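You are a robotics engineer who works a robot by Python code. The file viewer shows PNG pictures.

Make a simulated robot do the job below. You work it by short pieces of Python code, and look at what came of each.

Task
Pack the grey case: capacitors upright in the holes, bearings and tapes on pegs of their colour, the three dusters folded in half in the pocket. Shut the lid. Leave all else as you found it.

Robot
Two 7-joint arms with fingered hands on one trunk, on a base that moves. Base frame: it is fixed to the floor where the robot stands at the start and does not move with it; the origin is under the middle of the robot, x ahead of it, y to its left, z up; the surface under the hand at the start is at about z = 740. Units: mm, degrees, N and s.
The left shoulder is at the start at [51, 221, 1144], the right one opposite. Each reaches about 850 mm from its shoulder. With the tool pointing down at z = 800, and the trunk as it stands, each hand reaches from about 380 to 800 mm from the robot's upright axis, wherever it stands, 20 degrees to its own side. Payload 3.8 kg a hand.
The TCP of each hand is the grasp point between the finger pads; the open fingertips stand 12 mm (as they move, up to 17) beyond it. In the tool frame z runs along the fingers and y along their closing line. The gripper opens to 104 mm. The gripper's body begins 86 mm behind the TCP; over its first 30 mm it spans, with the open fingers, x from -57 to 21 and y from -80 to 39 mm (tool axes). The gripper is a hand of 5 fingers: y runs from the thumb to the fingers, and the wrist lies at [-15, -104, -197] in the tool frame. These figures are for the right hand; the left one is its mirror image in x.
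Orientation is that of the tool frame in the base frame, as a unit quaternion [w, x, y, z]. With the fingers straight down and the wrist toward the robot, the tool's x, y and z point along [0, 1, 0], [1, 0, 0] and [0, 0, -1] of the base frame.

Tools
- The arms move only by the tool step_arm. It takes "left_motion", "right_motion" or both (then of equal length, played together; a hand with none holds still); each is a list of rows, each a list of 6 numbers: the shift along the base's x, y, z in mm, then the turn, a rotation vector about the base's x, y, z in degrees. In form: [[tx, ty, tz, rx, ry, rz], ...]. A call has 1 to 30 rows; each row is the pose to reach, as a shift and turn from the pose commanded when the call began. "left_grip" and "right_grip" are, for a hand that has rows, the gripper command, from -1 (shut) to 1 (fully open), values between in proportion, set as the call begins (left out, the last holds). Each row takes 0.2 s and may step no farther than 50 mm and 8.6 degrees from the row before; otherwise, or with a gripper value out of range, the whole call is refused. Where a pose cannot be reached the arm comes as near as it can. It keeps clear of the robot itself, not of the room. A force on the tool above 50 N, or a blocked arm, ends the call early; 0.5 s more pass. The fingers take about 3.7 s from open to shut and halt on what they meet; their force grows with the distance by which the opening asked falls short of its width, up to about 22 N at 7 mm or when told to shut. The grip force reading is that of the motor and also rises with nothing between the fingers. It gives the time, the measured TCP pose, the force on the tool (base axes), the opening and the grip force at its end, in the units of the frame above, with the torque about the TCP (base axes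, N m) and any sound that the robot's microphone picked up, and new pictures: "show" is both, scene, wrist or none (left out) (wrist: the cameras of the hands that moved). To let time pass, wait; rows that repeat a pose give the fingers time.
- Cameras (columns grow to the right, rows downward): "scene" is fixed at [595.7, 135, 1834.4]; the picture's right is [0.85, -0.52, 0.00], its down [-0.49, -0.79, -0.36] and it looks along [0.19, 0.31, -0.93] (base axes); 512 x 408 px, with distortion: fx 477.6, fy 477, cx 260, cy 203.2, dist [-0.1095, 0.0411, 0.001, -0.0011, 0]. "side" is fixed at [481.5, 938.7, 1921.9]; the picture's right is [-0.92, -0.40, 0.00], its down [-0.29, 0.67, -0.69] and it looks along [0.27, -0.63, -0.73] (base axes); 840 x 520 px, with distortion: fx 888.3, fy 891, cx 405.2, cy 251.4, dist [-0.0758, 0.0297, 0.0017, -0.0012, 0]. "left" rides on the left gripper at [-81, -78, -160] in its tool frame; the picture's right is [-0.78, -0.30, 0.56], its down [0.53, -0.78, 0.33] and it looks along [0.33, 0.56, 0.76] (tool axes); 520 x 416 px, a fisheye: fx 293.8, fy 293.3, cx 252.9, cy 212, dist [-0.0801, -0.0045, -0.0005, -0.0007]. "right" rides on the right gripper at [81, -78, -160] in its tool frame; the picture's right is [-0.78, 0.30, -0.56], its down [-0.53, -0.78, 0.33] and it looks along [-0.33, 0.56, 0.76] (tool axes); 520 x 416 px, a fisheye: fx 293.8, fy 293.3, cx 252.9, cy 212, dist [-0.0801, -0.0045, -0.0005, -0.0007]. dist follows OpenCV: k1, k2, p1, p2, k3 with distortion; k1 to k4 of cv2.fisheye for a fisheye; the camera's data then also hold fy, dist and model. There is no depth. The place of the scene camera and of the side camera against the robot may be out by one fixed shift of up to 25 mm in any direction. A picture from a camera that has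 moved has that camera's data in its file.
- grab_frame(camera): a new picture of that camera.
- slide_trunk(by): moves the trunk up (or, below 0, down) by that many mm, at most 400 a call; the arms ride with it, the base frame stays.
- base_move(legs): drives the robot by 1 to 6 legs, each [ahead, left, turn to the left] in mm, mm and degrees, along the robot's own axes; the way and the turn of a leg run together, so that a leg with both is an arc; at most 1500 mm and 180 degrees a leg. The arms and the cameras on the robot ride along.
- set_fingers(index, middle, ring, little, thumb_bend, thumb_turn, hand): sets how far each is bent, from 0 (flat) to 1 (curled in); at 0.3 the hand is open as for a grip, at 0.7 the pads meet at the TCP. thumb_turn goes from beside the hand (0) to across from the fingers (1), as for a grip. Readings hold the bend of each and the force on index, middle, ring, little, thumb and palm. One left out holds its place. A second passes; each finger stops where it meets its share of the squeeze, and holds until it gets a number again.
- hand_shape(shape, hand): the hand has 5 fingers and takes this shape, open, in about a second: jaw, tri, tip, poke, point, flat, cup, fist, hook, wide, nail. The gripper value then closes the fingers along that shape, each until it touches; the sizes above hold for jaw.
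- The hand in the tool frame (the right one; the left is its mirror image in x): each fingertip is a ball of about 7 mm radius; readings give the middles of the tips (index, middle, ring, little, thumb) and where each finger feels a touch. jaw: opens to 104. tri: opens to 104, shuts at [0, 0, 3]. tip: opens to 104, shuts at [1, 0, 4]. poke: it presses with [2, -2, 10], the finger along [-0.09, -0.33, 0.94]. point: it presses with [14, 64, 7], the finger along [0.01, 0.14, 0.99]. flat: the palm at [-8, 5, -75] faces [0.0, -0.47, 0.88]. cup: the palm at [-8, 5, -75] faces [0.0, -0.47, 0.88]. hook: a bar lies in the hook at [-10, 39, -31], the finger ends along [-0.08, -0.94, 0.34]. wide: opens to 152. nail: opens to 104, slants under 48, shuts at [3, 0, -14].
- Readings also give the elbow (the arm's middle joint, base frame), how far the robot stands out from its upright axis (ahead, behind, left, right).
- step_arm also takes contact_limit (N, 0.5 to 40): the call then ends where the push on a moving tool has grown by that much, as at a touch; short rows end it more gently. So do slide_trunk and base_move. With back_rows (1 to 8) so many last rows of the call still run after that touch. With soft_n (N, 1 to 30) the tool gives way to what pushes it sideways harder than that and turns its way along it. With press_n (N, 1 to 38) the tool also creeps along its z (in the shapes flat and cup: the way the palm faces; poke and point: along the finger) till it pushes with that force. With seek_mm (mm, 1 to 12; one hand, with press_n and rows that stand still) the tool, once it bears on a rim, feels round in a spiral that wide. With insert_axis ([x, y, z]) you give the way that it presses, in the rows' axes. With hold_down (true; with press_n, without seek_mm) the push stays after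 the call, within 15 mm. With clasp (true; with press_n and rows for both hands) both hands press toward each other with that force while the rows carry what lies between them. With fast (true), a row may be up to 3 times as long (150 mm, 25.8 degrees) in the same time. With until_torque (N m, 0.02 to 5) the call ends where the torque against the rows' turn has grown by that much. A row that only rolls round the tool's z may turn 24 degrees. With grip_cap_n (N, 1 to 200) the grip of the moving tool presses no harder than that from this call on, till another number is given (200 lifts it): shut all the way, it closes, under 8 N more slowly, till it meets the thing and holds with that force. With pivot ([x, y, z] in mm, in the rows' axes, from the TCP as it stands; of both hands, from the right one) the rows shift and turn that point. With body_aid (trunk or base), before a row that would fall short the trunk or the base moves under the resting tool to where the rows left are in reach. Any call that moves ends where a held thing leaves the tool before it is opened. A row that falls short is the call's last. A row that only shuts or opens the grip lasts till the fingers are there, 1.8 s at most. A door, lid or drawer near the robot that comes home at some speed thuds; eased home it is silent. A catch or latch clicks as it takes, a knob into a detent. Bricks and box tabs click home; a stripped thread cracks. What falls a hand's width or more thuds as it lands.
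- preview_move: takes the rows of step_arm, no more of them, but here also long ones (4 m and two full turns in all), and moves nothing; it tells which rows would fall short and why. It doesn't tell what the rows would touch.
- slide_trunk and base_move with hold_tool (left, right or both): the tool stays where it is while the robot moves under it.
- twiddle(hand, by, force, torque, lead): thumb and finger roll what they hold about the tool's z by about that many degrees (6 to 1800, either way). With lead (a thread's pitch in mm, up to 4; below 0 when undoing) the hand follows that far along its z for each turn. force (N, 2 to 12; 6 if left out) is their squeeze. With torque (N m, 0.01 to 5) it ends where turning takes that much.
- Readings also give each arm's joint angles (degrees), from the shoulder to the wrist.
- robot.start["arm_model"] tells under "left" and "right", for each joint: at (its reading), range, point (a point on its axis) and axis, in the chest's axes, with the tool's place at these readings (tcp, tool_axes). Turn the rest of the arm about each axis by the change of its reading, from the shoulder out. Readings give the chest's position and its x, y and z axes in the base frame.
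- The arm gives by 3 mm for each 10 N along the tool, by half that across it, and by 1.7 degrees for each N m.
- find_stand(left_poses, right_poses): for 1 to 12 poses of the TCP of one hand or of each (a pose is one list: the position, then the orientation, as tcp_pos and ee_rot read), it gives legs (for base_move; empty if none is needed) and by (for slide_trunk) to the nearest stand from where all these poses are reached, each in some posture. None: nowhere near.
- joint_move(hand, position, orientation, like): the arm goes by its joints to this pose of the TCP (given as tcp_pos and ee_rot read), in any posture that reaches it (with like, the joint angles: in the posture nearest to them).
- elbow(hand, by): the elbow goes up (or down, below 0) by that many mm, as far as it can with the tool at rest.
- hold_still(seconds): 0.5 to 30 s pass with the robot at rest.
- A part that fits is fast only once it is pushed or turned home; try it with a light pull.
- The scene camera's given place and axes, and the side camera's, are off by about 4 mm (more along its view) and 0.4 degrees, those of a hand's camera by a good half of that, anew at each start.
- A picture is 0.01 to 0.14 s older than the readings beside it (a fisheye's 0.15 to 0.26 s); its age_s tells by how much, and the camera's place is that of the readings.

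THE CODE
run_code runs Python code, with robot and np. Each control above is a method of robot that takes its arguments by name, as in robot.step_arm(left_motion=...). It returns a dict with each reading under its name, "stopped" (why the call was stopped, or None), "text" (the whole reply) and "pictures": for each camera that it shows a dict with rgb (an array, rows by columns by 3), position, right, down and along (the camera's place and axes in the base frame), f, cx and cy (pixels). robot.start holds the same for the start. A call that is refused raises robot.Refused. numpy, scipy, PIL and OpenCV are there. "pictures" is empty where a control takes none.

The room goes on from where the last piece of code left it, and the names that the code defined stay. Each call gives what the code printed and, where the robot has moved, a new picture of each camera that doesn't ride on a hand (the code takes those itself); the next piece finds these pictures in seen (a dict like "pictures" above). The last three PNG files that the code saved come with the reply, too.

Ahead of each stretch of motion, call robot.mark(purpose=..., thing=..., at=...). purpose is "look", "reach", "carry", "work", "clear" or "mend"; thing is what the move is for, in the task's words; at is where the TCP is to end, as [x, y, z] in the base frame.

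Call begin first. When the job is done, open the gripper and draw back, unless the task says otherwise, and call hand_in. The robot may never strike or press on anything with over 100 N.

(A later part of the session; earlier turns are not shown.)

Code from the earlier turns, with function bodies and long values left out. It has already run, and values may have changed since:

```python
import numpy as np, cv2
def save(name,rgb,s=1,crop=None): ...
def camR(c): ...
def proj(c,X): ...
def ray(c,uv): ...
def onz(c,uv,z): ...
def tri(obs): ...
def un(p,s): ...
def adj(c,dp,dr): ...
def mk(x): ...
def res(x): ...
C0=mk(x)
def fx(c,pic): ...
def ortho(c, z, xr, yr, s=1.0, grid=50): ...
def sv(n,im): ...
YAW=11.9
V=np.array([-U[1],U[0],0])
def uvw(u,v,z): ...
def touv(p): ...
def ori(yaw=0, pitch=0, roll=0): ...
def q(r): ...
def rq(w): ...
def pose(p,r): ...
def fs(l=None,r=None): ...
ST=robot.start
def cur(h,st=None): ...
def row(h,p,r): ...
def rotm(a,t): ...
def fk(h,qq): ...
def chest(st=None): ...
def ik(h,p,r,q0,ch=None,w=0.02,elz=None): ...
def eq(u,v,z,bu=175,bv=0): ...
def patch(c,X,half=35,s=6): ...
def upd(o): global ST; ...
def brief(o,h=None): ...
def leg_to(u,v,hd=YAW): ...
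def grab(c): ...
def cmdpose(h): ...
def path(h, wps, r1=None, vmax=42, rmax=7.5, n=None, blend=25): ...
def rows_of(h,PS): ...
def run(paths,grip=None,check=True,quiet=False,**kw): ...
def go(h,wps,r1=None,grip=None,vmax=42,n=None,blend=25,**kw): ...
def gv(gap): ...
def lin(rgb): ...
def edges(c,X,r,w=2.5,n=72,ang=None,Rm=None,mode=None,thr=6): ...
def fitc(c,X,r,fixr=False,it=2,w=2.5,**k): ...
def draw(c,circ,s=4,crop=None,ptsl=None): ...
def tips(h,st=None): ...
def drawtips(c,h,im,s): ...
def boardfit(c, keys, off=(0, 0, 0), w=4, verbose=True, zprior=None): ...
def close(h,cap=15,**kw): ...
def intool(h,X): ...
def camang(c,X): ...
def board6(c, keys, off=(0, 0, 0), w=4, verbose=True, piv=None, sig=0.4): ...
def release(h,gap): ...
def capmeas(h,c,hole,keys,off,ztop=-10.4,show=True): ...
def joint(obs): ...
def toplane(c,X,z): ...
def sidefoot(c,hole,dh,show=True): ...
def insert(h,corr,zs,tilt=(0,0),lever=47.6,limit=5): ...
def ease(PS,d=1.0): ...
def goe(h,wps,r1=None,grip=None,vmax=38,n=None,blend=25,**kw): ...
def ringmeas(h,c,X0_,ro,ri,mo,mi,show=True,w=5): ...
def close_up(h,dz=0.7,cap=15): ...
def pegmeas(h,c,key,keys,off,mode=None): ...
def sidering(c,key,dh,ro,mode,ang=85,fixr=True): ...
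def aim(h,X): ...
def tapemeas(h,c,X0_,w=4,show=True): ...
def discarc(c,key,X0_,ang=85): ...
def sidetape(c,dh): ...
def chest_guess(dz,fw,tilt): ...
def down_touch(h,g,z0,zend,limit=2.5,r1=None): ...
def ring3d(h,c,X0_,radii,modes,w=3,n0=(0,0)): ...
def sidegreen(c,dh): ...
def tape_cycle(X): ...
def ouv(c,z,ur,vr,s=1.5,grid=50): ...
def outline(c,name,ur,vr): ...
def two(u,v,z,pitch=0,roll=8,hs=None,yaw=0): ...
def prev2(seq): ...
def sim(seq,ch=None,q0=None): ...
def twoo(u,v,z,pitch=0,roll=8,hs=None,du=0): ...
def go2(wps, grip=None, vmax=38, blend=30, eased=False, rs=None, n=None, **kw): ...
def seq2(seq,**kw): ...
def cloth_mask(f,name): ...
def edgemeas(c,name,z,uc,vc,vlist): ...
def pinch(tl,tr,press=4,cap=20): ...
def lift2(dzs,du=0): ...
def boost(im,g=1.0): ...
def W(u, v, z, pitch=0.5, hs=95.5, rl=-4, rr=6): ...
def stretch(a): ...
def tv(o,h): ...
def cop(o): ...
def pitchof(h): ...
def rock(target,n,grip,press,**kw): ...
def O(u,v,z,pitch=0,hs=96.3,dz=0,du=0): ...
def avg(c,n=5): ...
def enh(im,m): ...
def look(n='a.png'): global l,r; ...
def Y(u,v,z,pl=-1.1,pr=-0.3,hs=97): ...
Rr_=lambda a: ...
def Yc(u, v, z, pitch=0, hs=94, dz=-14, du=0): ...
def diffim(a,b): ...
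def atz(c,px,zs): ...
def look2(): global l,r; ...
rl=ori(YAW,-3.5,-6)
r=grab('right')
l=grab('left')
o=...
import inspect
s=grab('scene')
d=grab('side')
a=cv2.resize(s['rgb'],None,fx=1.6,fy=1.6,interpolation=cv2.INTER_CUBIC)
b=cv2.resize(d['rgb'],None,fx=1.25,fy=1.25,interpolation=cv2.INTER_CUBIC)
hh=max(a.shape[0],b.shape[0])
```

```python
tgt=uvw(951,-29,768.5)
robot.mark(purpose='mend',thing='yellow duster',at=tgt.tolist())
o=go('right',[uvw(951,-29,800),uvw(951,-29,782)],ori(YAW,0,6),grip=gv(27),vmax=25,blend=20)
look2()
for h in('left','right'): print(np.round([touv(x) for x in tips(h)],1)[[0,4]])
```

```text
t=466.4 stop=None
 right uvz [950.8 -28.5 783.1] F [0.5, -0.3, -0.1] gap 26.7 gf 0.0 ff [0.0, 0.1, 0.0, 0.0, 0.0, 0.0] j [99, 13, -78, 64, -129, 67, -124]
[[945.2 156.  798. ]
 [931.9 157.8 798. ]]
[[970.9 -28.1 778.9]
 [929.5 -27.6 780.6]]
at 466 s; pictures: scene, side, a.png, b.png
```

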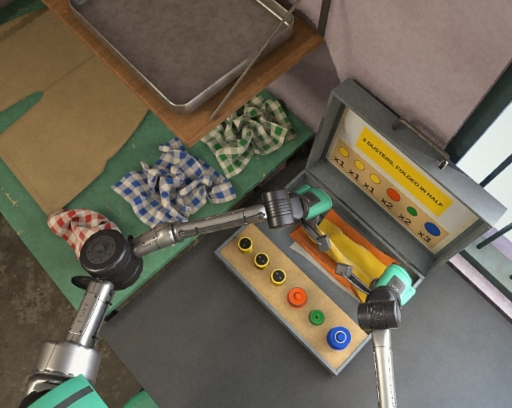

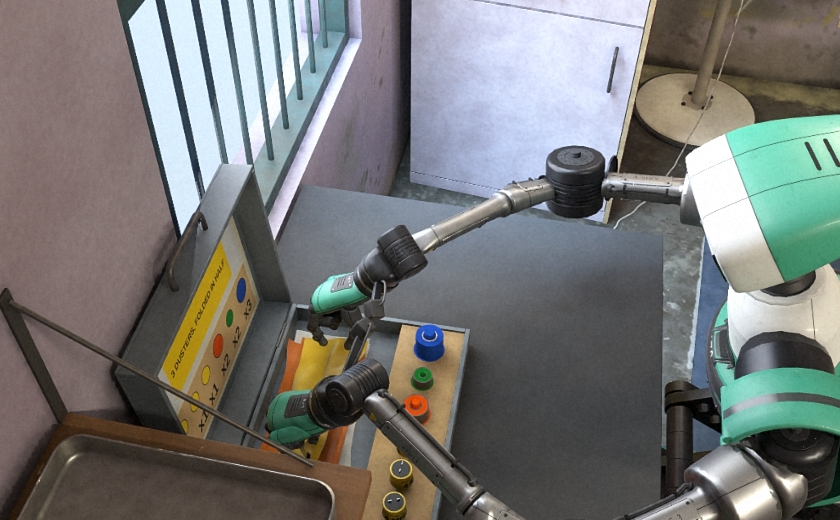

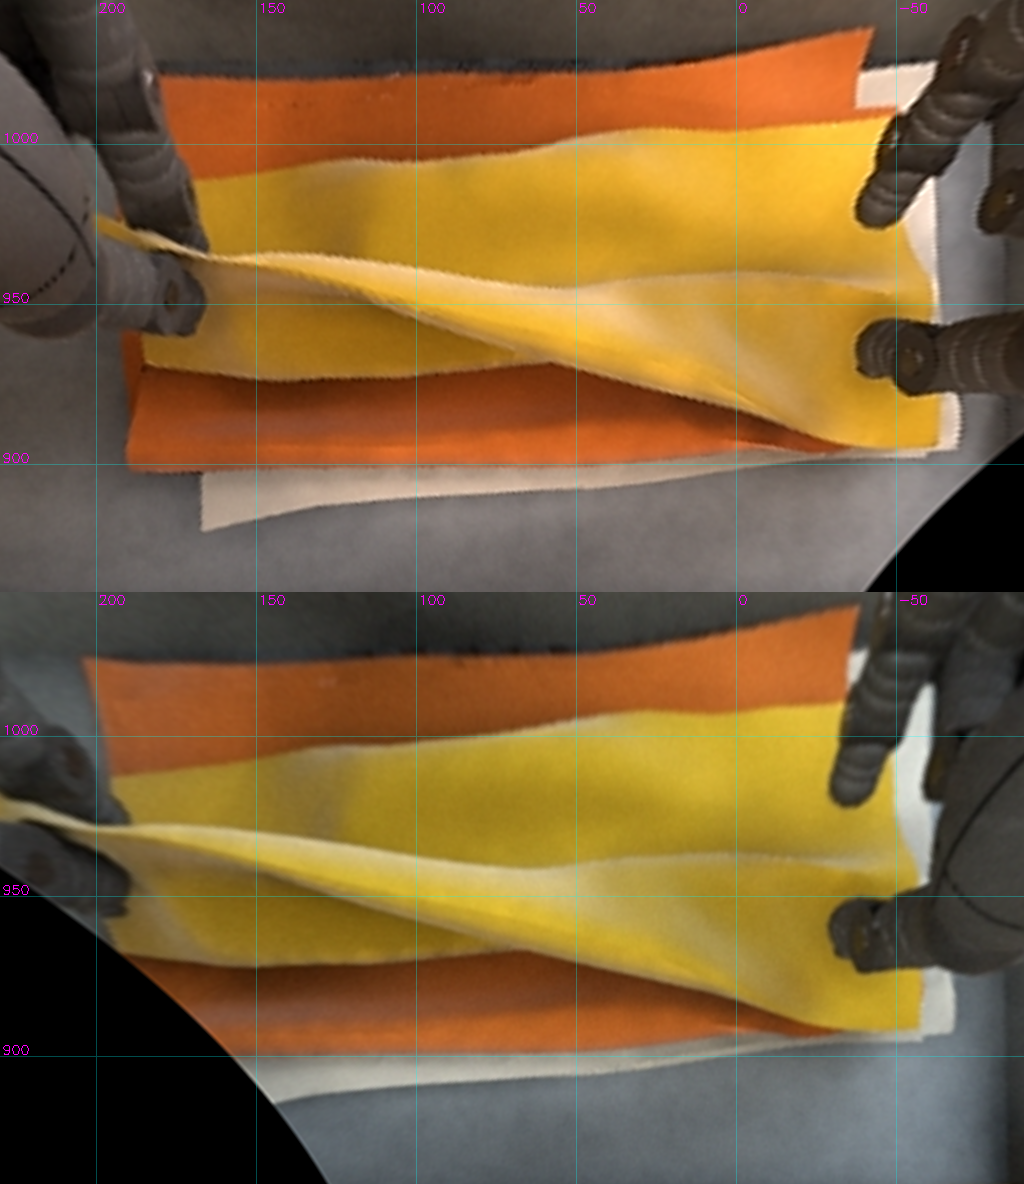

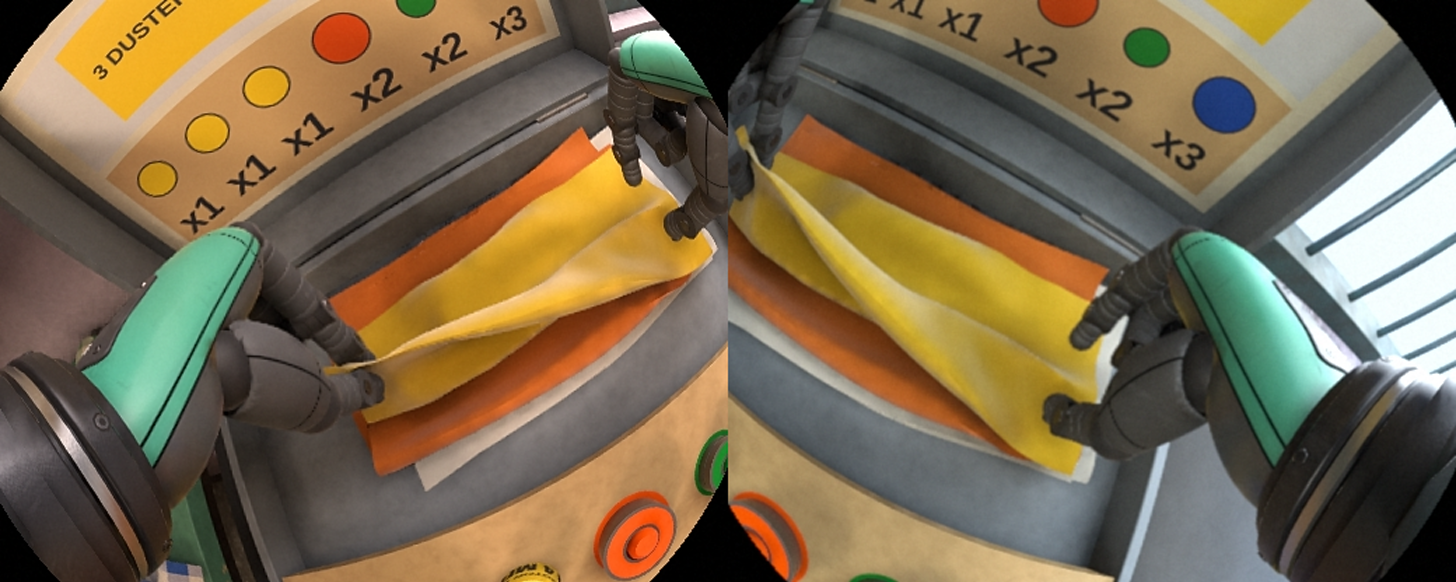

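```python
rr=ori(YAW,0,6)
o=run({'right':[(uvw(953,-29,z),rr) for z in(777,772,768.5,768)]},contact_limit=1.5)
look2()
print(np.round([touv(x) for x in tips('right')],1)[[0,4]])
```

```text
t=467.3 stop=None
 right uvz [952.6 -28.9 768.7] F [0.3, -0.1, 0.3] gap 26.7 gf 0.0 ff [0.0, 0.0, 0.0, 0.1, 0.0, 0.0] j [98, 12, -79, 63, -129, 66, -124]
[[972.7 -28.5 764.5]
 [931.3 -27.9 766.2]]
at 467 s; pictures: scene, side, a.png, b.png
```

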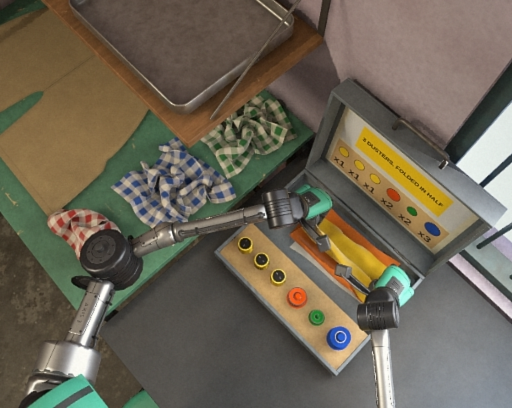

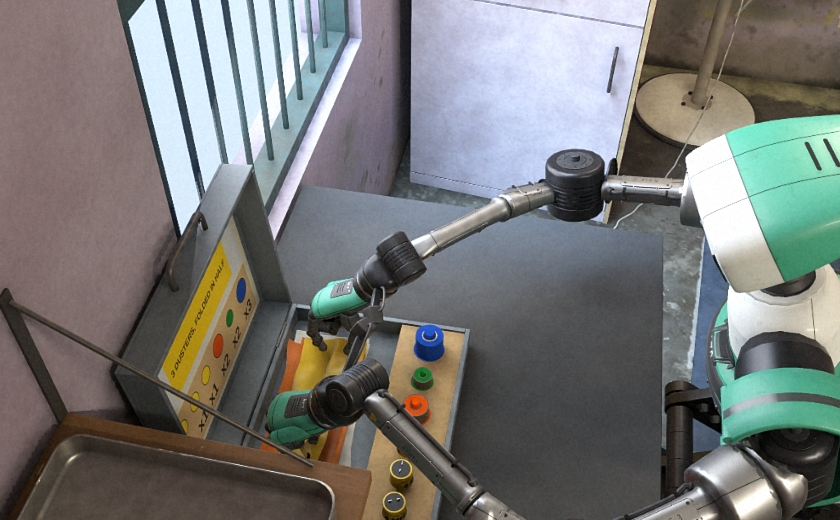

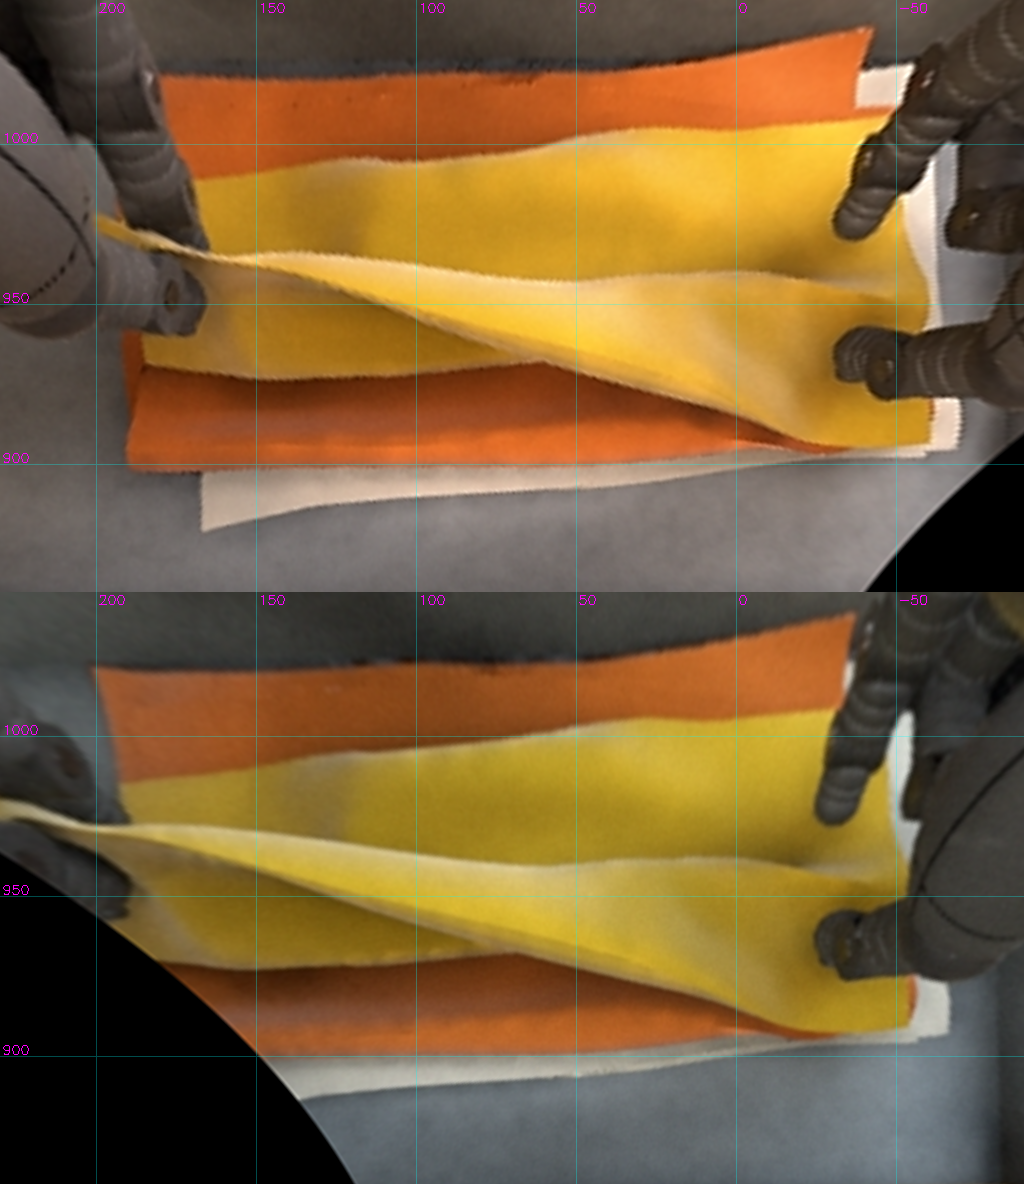

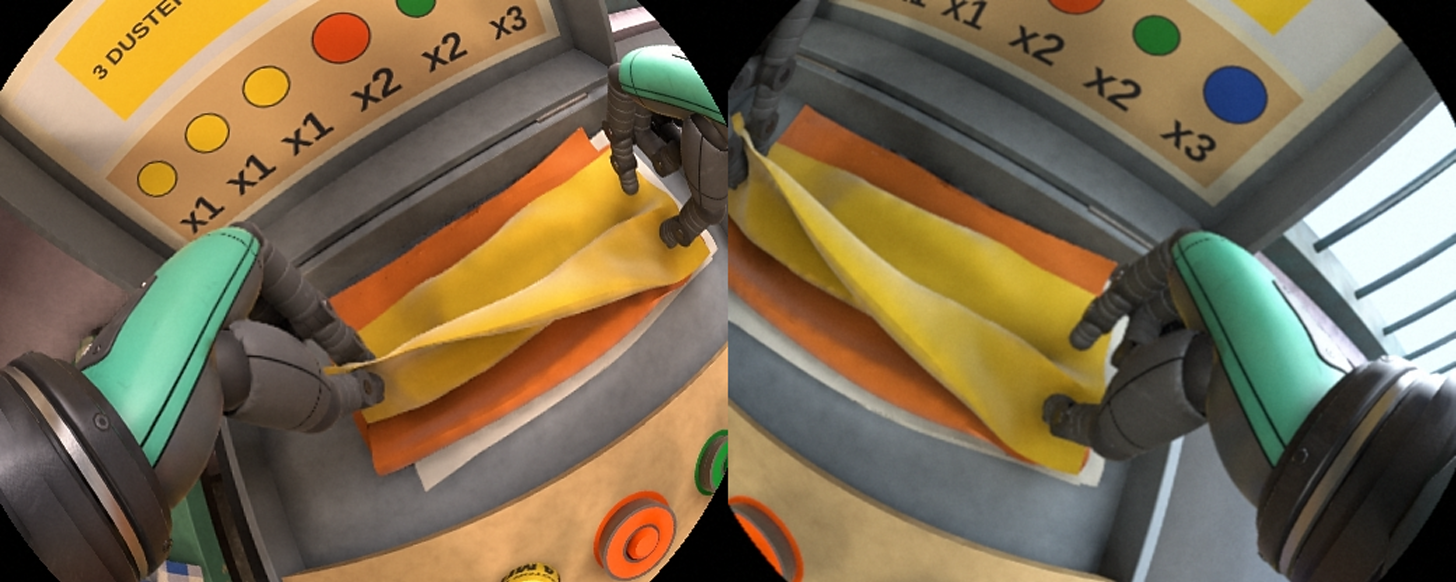

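```python
rr=ori(YAW,-2,6);p=uvw(953,-29,766)
o=run({'right':[(p,rr)]*3},grip=-1,grip_cap_n=12)
o=run({'right':[(p,rr)]*2},grip=-1,check=False)
look2()
print(np.round([touv(x) for x in tips('right')],1)[[0,4]])
```

```text
t=468.4 stop=None
 right uvz [952.5 -28.3 766.4] F [0.4, -0.5, 0.8] gap 2.3 gf 0.1 ff [0.1, 0.1, 0.0, 0.0, 0.0, 0.0] j [98, 11, -78, 60, -127, 66, -126]
t=469.6 stop=None
 right uvz [952.3 -28.3 766.5] F [0.1, -0.4, 0.8] gap 0.0 gf 11.7 ff [0.0, 0.1, 0.1, 0.0, 0.0, 0.0] j [98, 11, -78, 60, -127, 66, -126]
[[957.8 -22.9 761.9]
 [942.1 -27.4 763.2]]
at 470 s; pictures: scene, side, a.png, b.png
```

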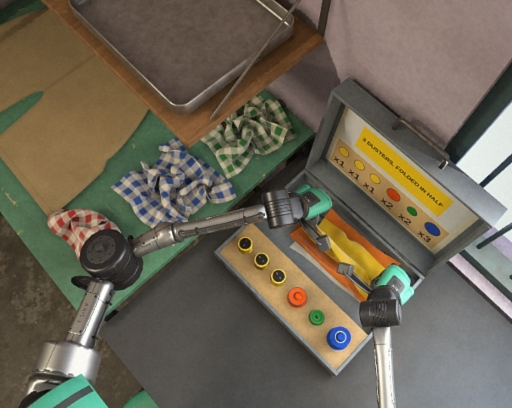

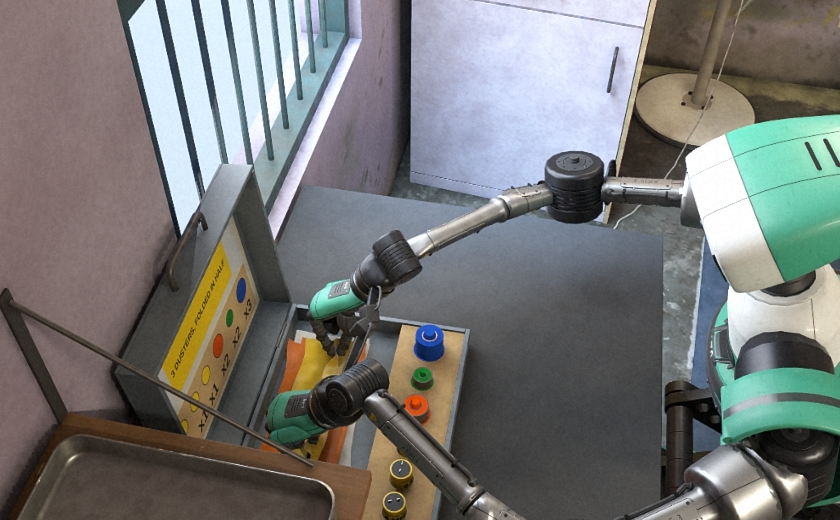

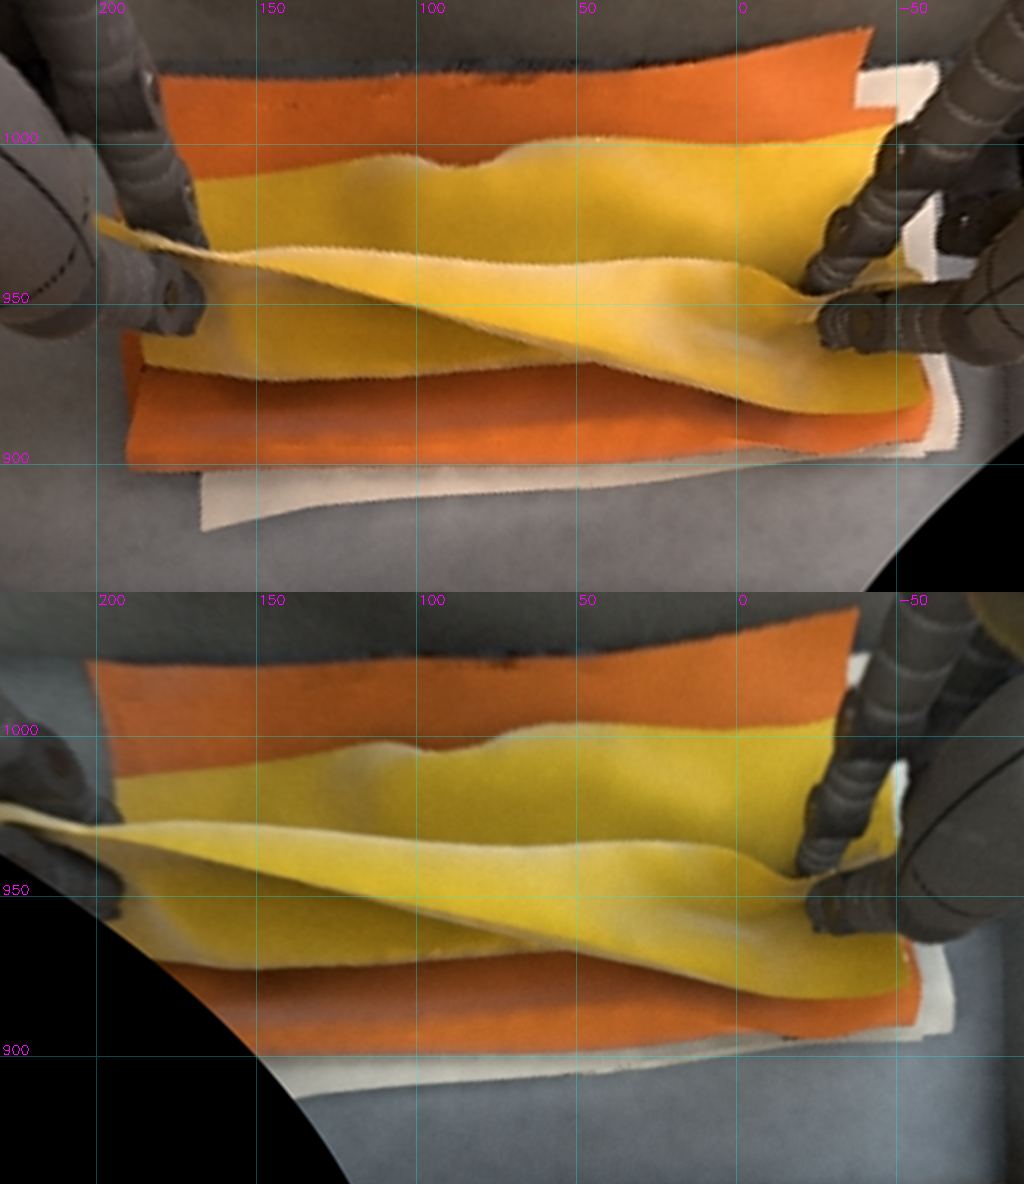

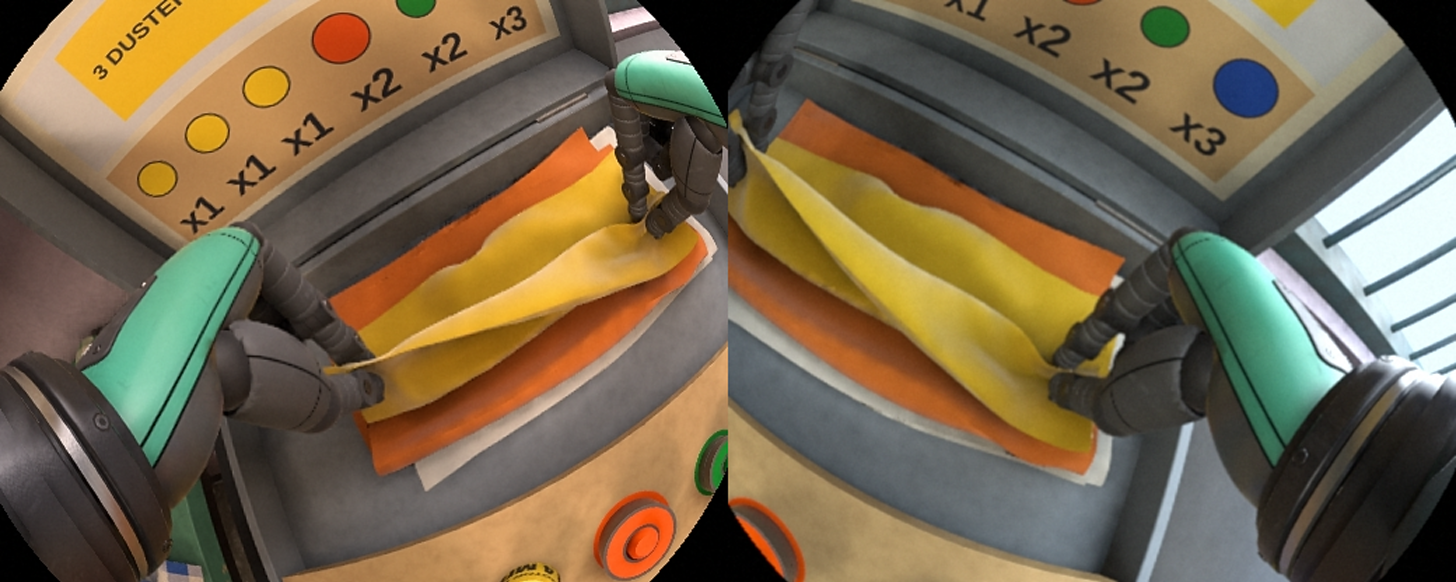

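```python
pl,rl=cmdpose('left');pr,rr=cmdpose('right')
print(touv(pl),touv(pr))
robot.mark(purpose='mend',thing='yellow duster',at=uvw(950,-29,830).tolist())
PL=[];PR=[]
for k,(zl,zr) in enumerate([(802,771),(802,778),(803,787),(805,797),(810,808),(818,819),(827,830)]):
    f=(k+1)/7
    PL.append((uvw(943+2*f,158.3,zl),rl));PR.append((uvw(953-5*f,-29,zr),rr))
o=run({'left':PL,'right':PR})
look2()
for h in('left','right'): print(np.round([touv(x) for x in tips(h)],1)[[0,4]])
```

```text
[942.2 158.2 802.2] [953. -29. 766.]
t=471.6 stop=None
 left uvz [945.4 158.4 826.8] F [0.4, -0.5, -1.1] gap 0.0 gf 12.0 ff [0.0, 0.1, 0.0, 0.1, 0.0, 0.0] j [98, 39, -69, 75, 64, -71, 37]
 right uvz [947.7 -29.  830.3] F [0.3, -0.6, 0.2] gap 0.0 gf 11.7 ff [0.0, 0.1, 0.0, 0.0, 0.0, 0.0] j [104, 12, -76, 63, -124, 72, -127]
[[947.9 156.2 822.8]
 [934.7 157.9 822.9]]
[[951.2 -24.6 826.7]
 [938.6 -28.4 826.6]]
at 472 s; pictures: scene, side, a.png, b.png
```

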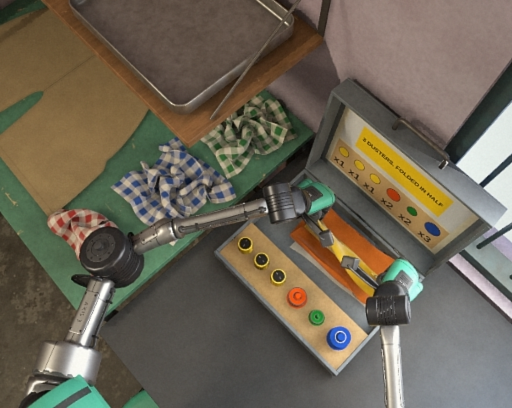

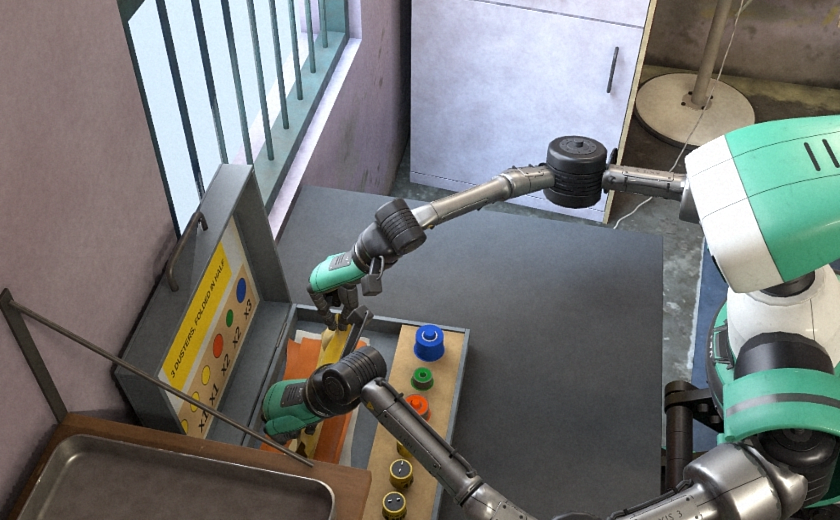

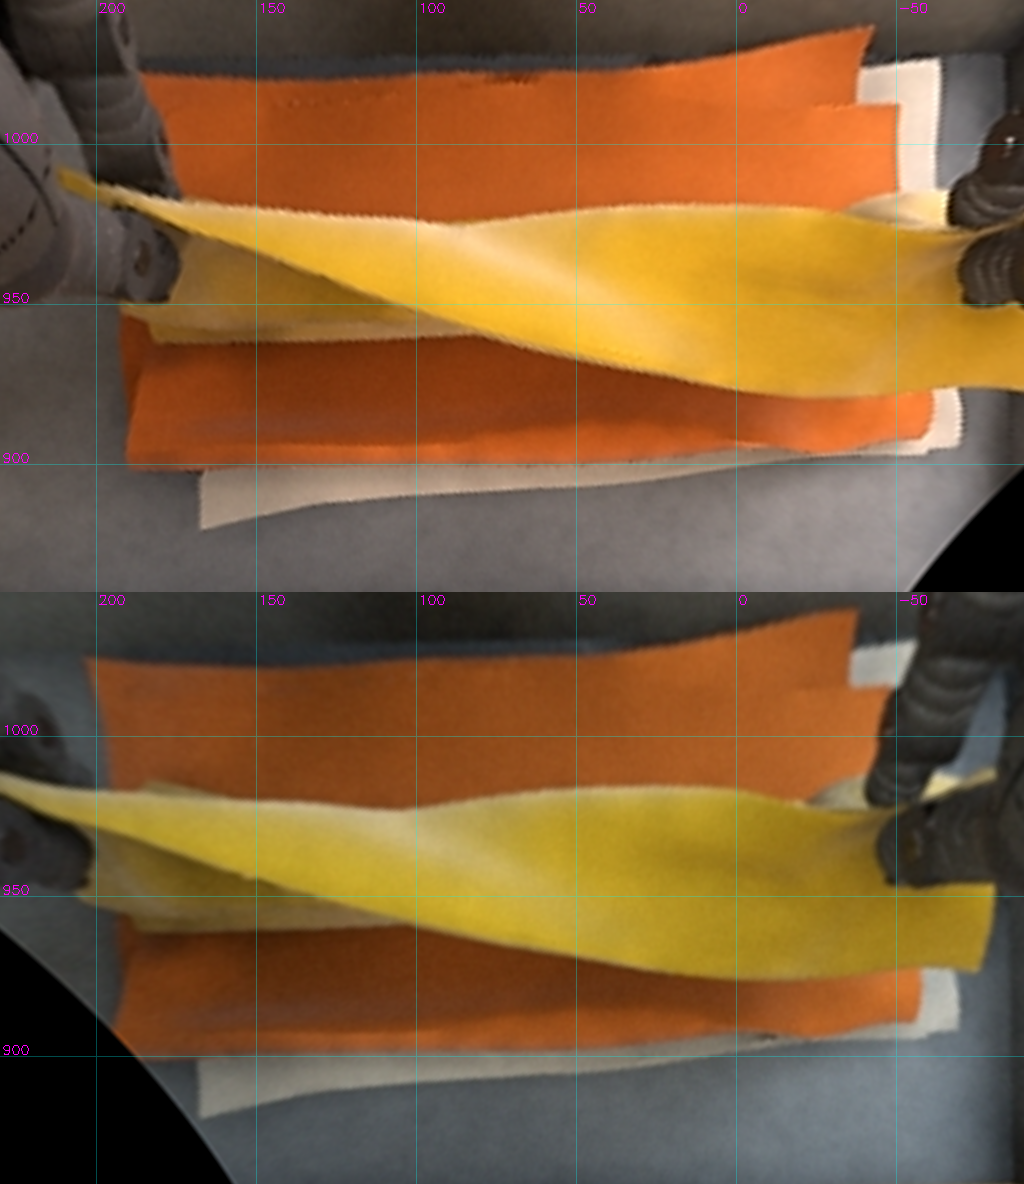

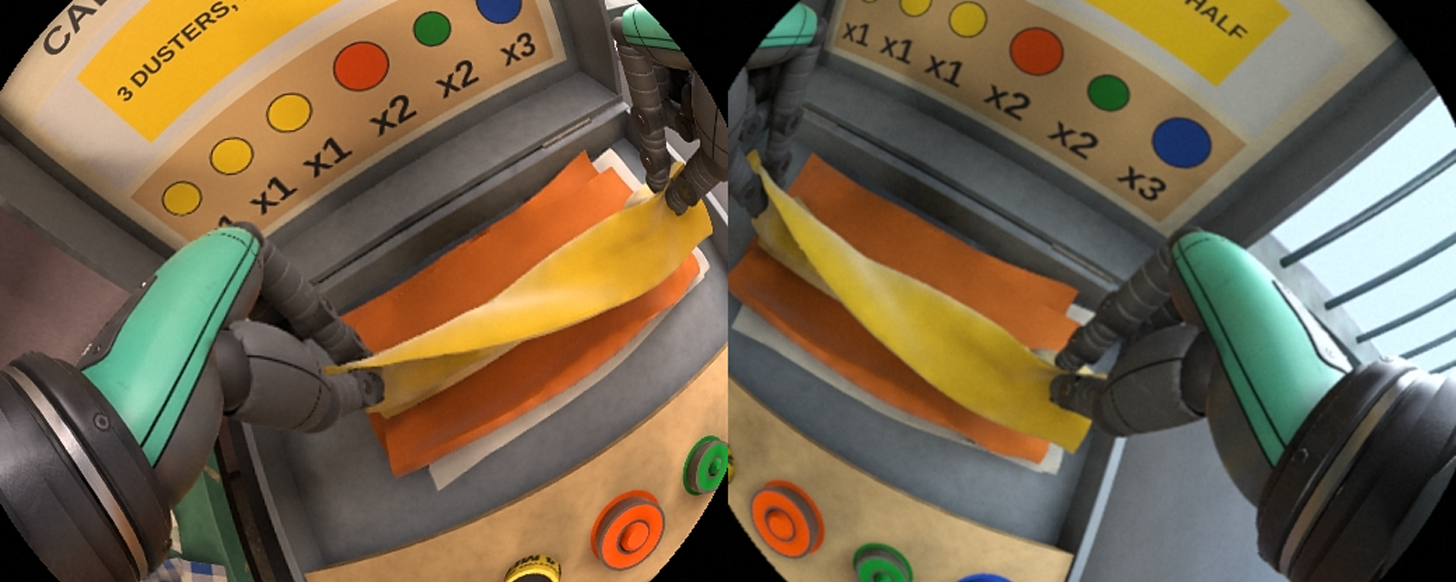

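```python
def Y2(u,v,z,pitch=0,hs=93.5,dz=3,du=3):
    return {'left':(uvw(u,v+hs,z),ori(YAW,pitch-1.5,-6)),'right':(uvw(u+du,v-hs,z+dz),ori(YAW,pitch,6))}
seq=[Y2(940,65,900,0),Y2(915,60,975,5),Y2(800,-160,975,8),Y2(700,-262,930,8),Y2(720,-262,890,10),Y2(800,-262,840,10),Y2(900,-262,765,5),Y2(740,-262,752,0)]
prev2(seq);sim(seq)
print({k:ST[k] for k in ST if 'chest' in k or 'stands' in k or 'robot' in k or 'trunk' in k})
save('a.png',C0['side']['rgb'],1.3)
```

```text
['every row is in reach']
left [940.  158.5 900. ] [104  39 -66  76  65 -77  36] 0.0 elbow [569.2 349.  993.8]
left [915.  153.5 975. ] [110  42 -64  84  66 -82  40] 0.0 elbow [ 559.7  362.  1016.9]
left [800.  -66.5 975. ] [113  21 -69 101  56 -96  74] 0.0 elbow [ 605.3  266.3 1032.8]
left [ 700.  -168.5  930. ] [ 112    5  -74  106   53 -104   93] 0.0 elbow [ 616.7  182.4 1026.6]
left [ 720.  -168.5  890. ] [ 109    6  -80  106   47 -100   94] 0.0 elbow [ 617.8  189.8 1008.8]
left [ 800.  -168.5  840. ] [106   7 -84  93  42 -86  87] 0.0 elbow [617.5 191.1 987.4]
left [ 900.  -168.5  765. ] [100  -2 -86  62  44 -69  73] 0.0 elbow [612.1 147.9 958.7]
left [ 740.  -168.5  752. ] [ 97   7 -88  98  43 -87  92] 0.0 elbow [611.8 195.  942.6]
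right [943.  -28.5 903. ] [ 110   12  -73   64 -122   77 -128] 0.0 elbow [ 613.9 -289.9 1013.8]
right [918.  -33.5 978. ] [ 115   16  -71   73 -122   83 -125] 0.0 elbow [ 608.2 -310.2 1041.7]
right [ 803.  -253.5  978. ] [ 109   65  -63  115 -109   81 -130] 0.0 elbow [ 470.7 -508.1 1015.5]
right [ 703.  -355.5  933. ] [ 110  100  -69  133  -96   66 -142] 0.0 elbow [ 300.2 -547.4 1011.8]
right [ 723.  -355.5  893. ] [ 106  100  -74  133 -105   57 -139] 0.0 elbow [ 302.  -547.6 1010.7]
right [ 803.  -355.5  843. ] [ 101   85  -79  118 -114   51 -137] 0.0 elbow [ 375.1 -543.8  999.4]
right [ 903.  -355.5  768. ] [  97   64  -82   90 -112   47 -146] 0.0 elbow [ 473.7 -505.1  973.2]
right [ 743.  -355.5  755. ] [  94   90  -85  123 -116   50 -136] 0.0 elbow [ 352.2 -546.9  996.2]
{'trunk travel left (down, up)': [-100.0, 356.0], 'robot x, y, heading': [222.2, 11.8, 11.7], 'stands out': [770.0, 390.0, 460.0, 330.0], 'chest position': [286.8, 26.1, 1014.0], 'chest axes': [[0.9261, 0.1916, -0.3249], [-0.2026, 0.9793, -0.0001], [0.3181, 0.0659, 0.9458]]}
at 472 s; pictures: scene, side, a.png
```

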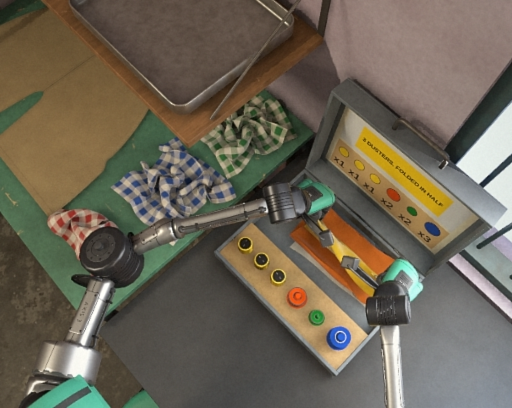

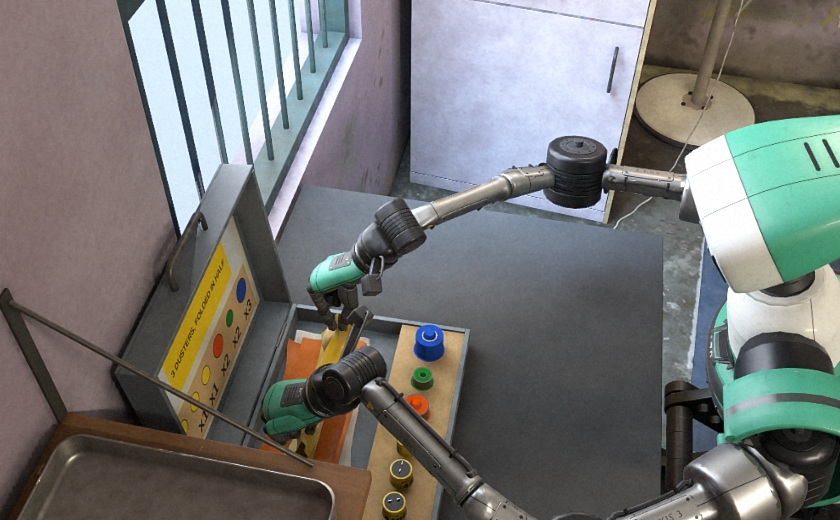

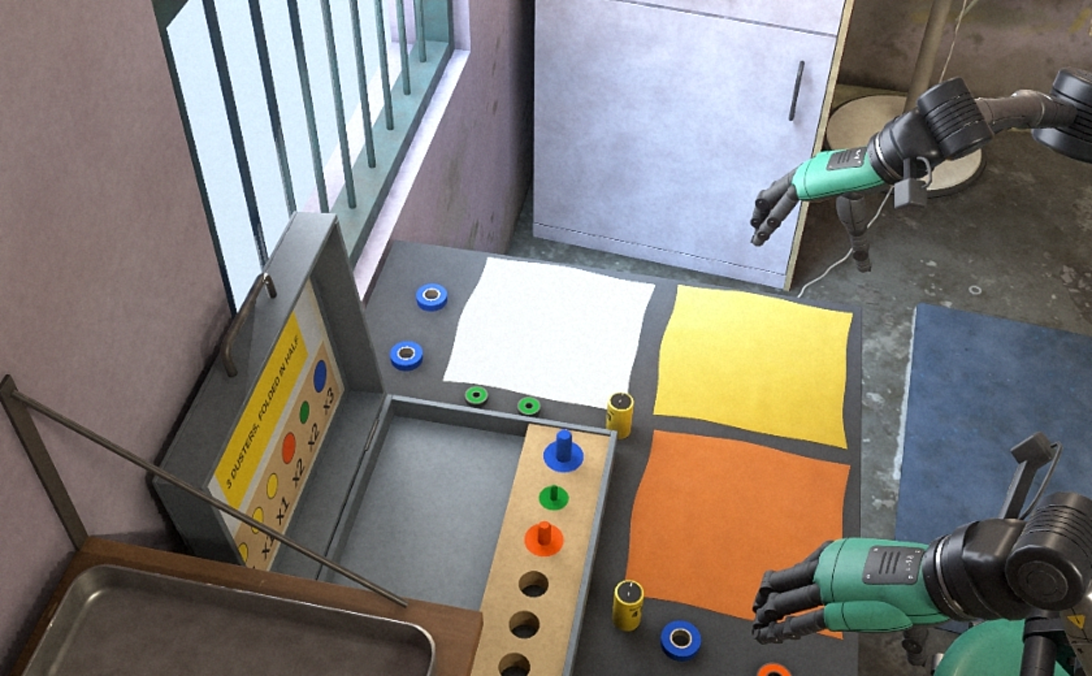

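```python
robot.mark(purpose='mend',thing='yellow duster',at=Y2(920,55,975)['right'][0].tolist())
o=seq2([Y2(942,64.5,880,0),Y2(920,58,975,5)],vmax=24,blend=30)
l=grab('left');r=grab('right');d=grab('side');s=grab('scene')
save('b.png',np.hstack([l['rgb'],r['rgb']]),1.4)
save('a.png',d['rgb'],2.5,(200,150,560,500))
```

```text
t=473.9 stop=None
 left uvz [919.8 151.6 974.3] F [0.4, -0.1, -0.7] gap 0.0 gf 12.3 ff [0.1, 0.0, 0.0, 0.0, 0.0, 0.1] j [110, 41, -64, 83, 66, -81, 40]
 right uvz [922.  -35.  978.7] F [0.3, -0.7, 0.2] gap 0.0 gf 12.0 ff [0.0, 0.1, 0.1, 0.1, 0.0, 0.1] j [115, 15, -70, 72, -123, 83, -126]
 elbows [ 562.   358.8 1018. ] [ 608.8 -305.9 1040.1]
at 475 s; pictures: scene, side, b.png, a.png
```

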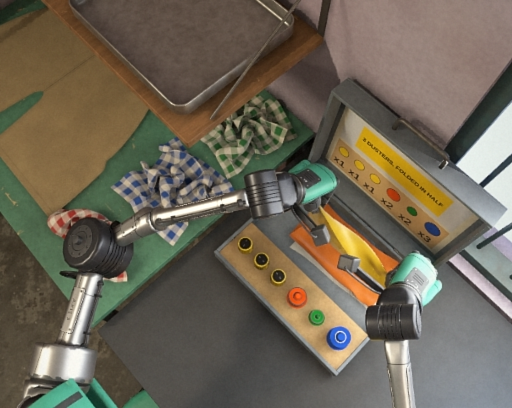

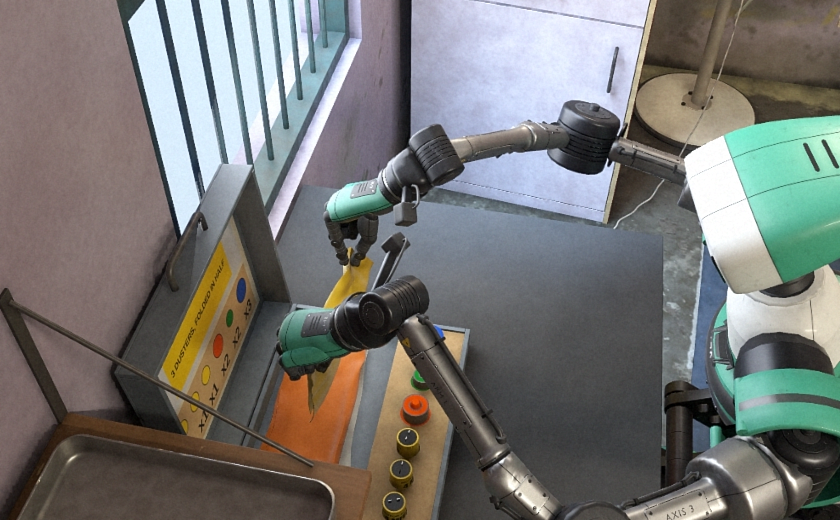

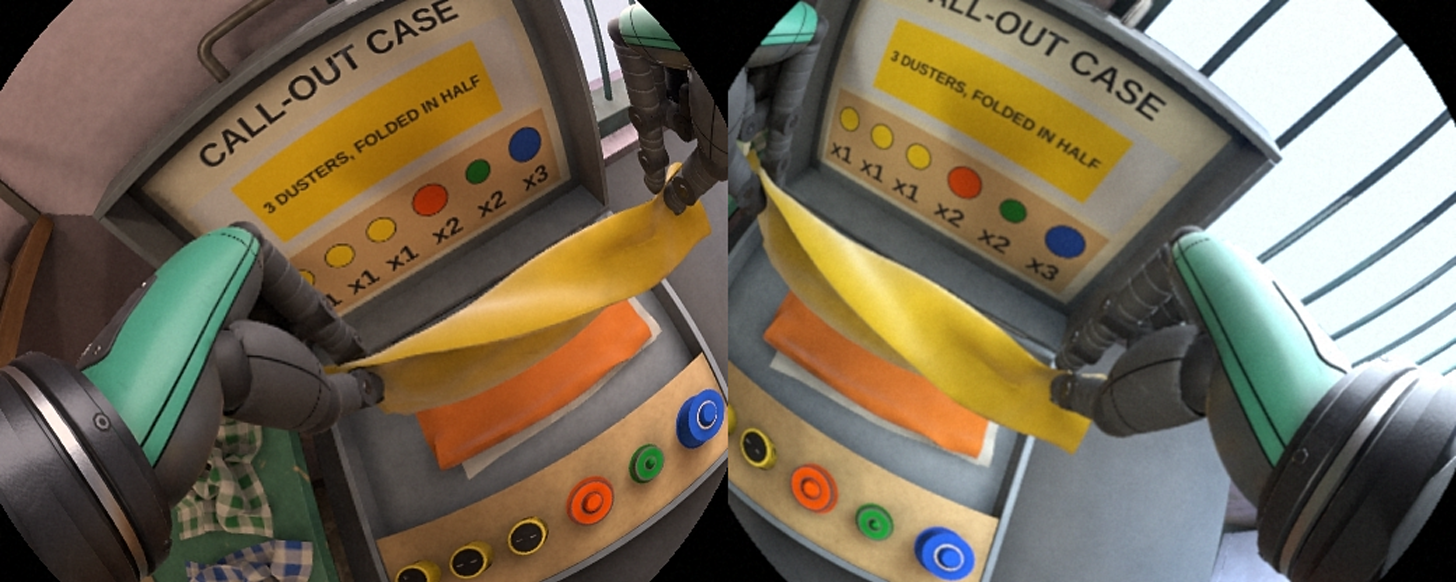

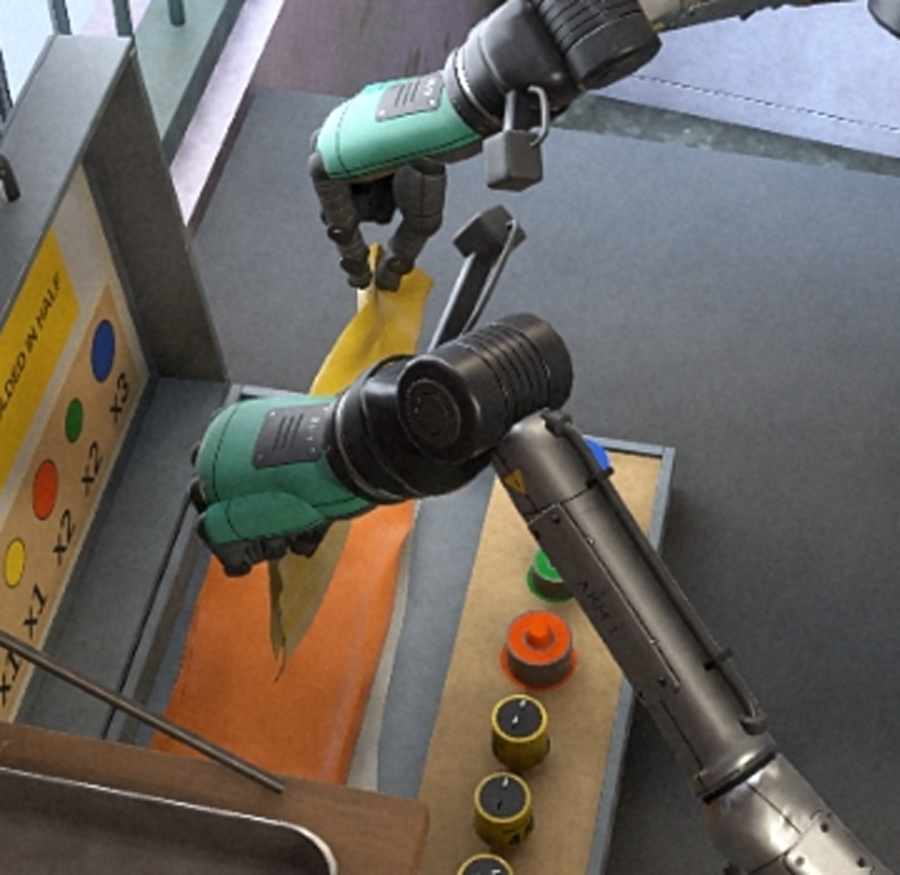

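```python
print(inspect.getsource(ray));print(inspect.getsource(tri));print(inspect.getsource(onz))
d=avg('side',4);s=avg('scene',4)
def onv(c,px,v):
    o_,dv=c['position'],ray(c,px)
    if isinstance(dv,tuple): o_,dv=dv
    o_=np.array(o_);t=(v-o_@V)/(dv@V);return touv(o_+t*dv)
for v in(170,185,200): print(onv(d,(311,421.5),v))
save('a.png',d['rgb'].astype(np.uint8),5,(270,230,400,440))
save('b.png',s['rgb'].astype(np.uint8),6,(280,170,440,320))
```

```text
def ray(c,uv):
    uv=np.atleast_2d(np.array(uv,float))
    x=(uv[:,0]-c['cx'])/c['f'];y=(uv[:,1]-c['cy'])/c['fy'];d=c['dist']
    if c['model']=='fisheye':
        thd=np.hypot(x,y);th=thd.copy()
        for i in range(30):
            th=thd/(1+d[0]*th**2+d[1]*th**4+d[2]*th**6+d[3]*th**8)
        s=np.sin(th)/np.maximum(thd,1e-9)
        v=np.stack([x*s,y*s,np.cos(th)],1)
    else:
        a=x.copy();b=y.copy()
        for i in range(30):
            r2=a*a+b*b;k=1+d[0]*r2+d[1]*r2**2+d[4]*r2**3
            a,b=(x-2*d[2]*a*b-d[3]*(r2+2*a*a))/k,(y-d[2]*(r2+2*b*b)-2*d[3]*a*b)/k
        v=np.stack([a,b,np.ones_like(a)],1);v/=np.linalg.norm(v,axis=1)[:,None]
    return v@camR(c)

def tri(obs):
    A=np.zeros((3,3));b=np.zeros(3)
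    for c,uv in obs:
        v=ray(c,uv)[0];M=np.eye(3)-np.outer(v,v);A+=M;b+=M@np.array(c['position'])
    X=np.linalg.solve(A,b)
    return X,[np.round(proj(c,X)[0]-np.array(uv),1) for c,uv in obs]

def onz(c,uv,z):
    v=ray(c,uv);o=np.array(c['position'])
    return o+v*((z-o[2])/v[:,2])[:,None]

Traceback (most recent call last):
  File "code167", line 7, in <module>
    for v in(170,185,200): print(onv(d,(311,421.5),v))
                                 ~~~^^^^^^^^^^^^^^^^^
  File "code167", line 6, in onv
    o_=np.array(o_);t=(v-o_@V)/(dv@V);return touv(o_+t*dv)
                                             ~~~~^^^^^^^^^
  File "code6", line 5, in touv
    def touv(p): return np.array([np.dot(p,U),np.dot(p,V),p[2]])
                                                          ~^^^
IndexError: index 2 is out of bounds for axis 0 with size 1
at 475 s; pictures: none, as the robot has not moved
```

```python
def onv(c,px,v):
    o_=np.array(c['position']);dv=ray(c,px)[0];t=(v-o_@V)/(dv@V);return touv(o_+t*dv)
for v in(170,185,200): print(onv(d,(311,421.5),v))
save('a.png',np.clip(d['rgb'],0,255).astype(np.uint8),5,(270,230,400,440))
save('b.png',np.clip(s['rgb'],0,255).astype(np.uint8),6,(280,170,440,320))
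```

```text
[930.2 170.  860.1]
[924.1 185.  884.8]
[918.  200.  909.5]
at 475 s; pictures: a.png, b.png
```

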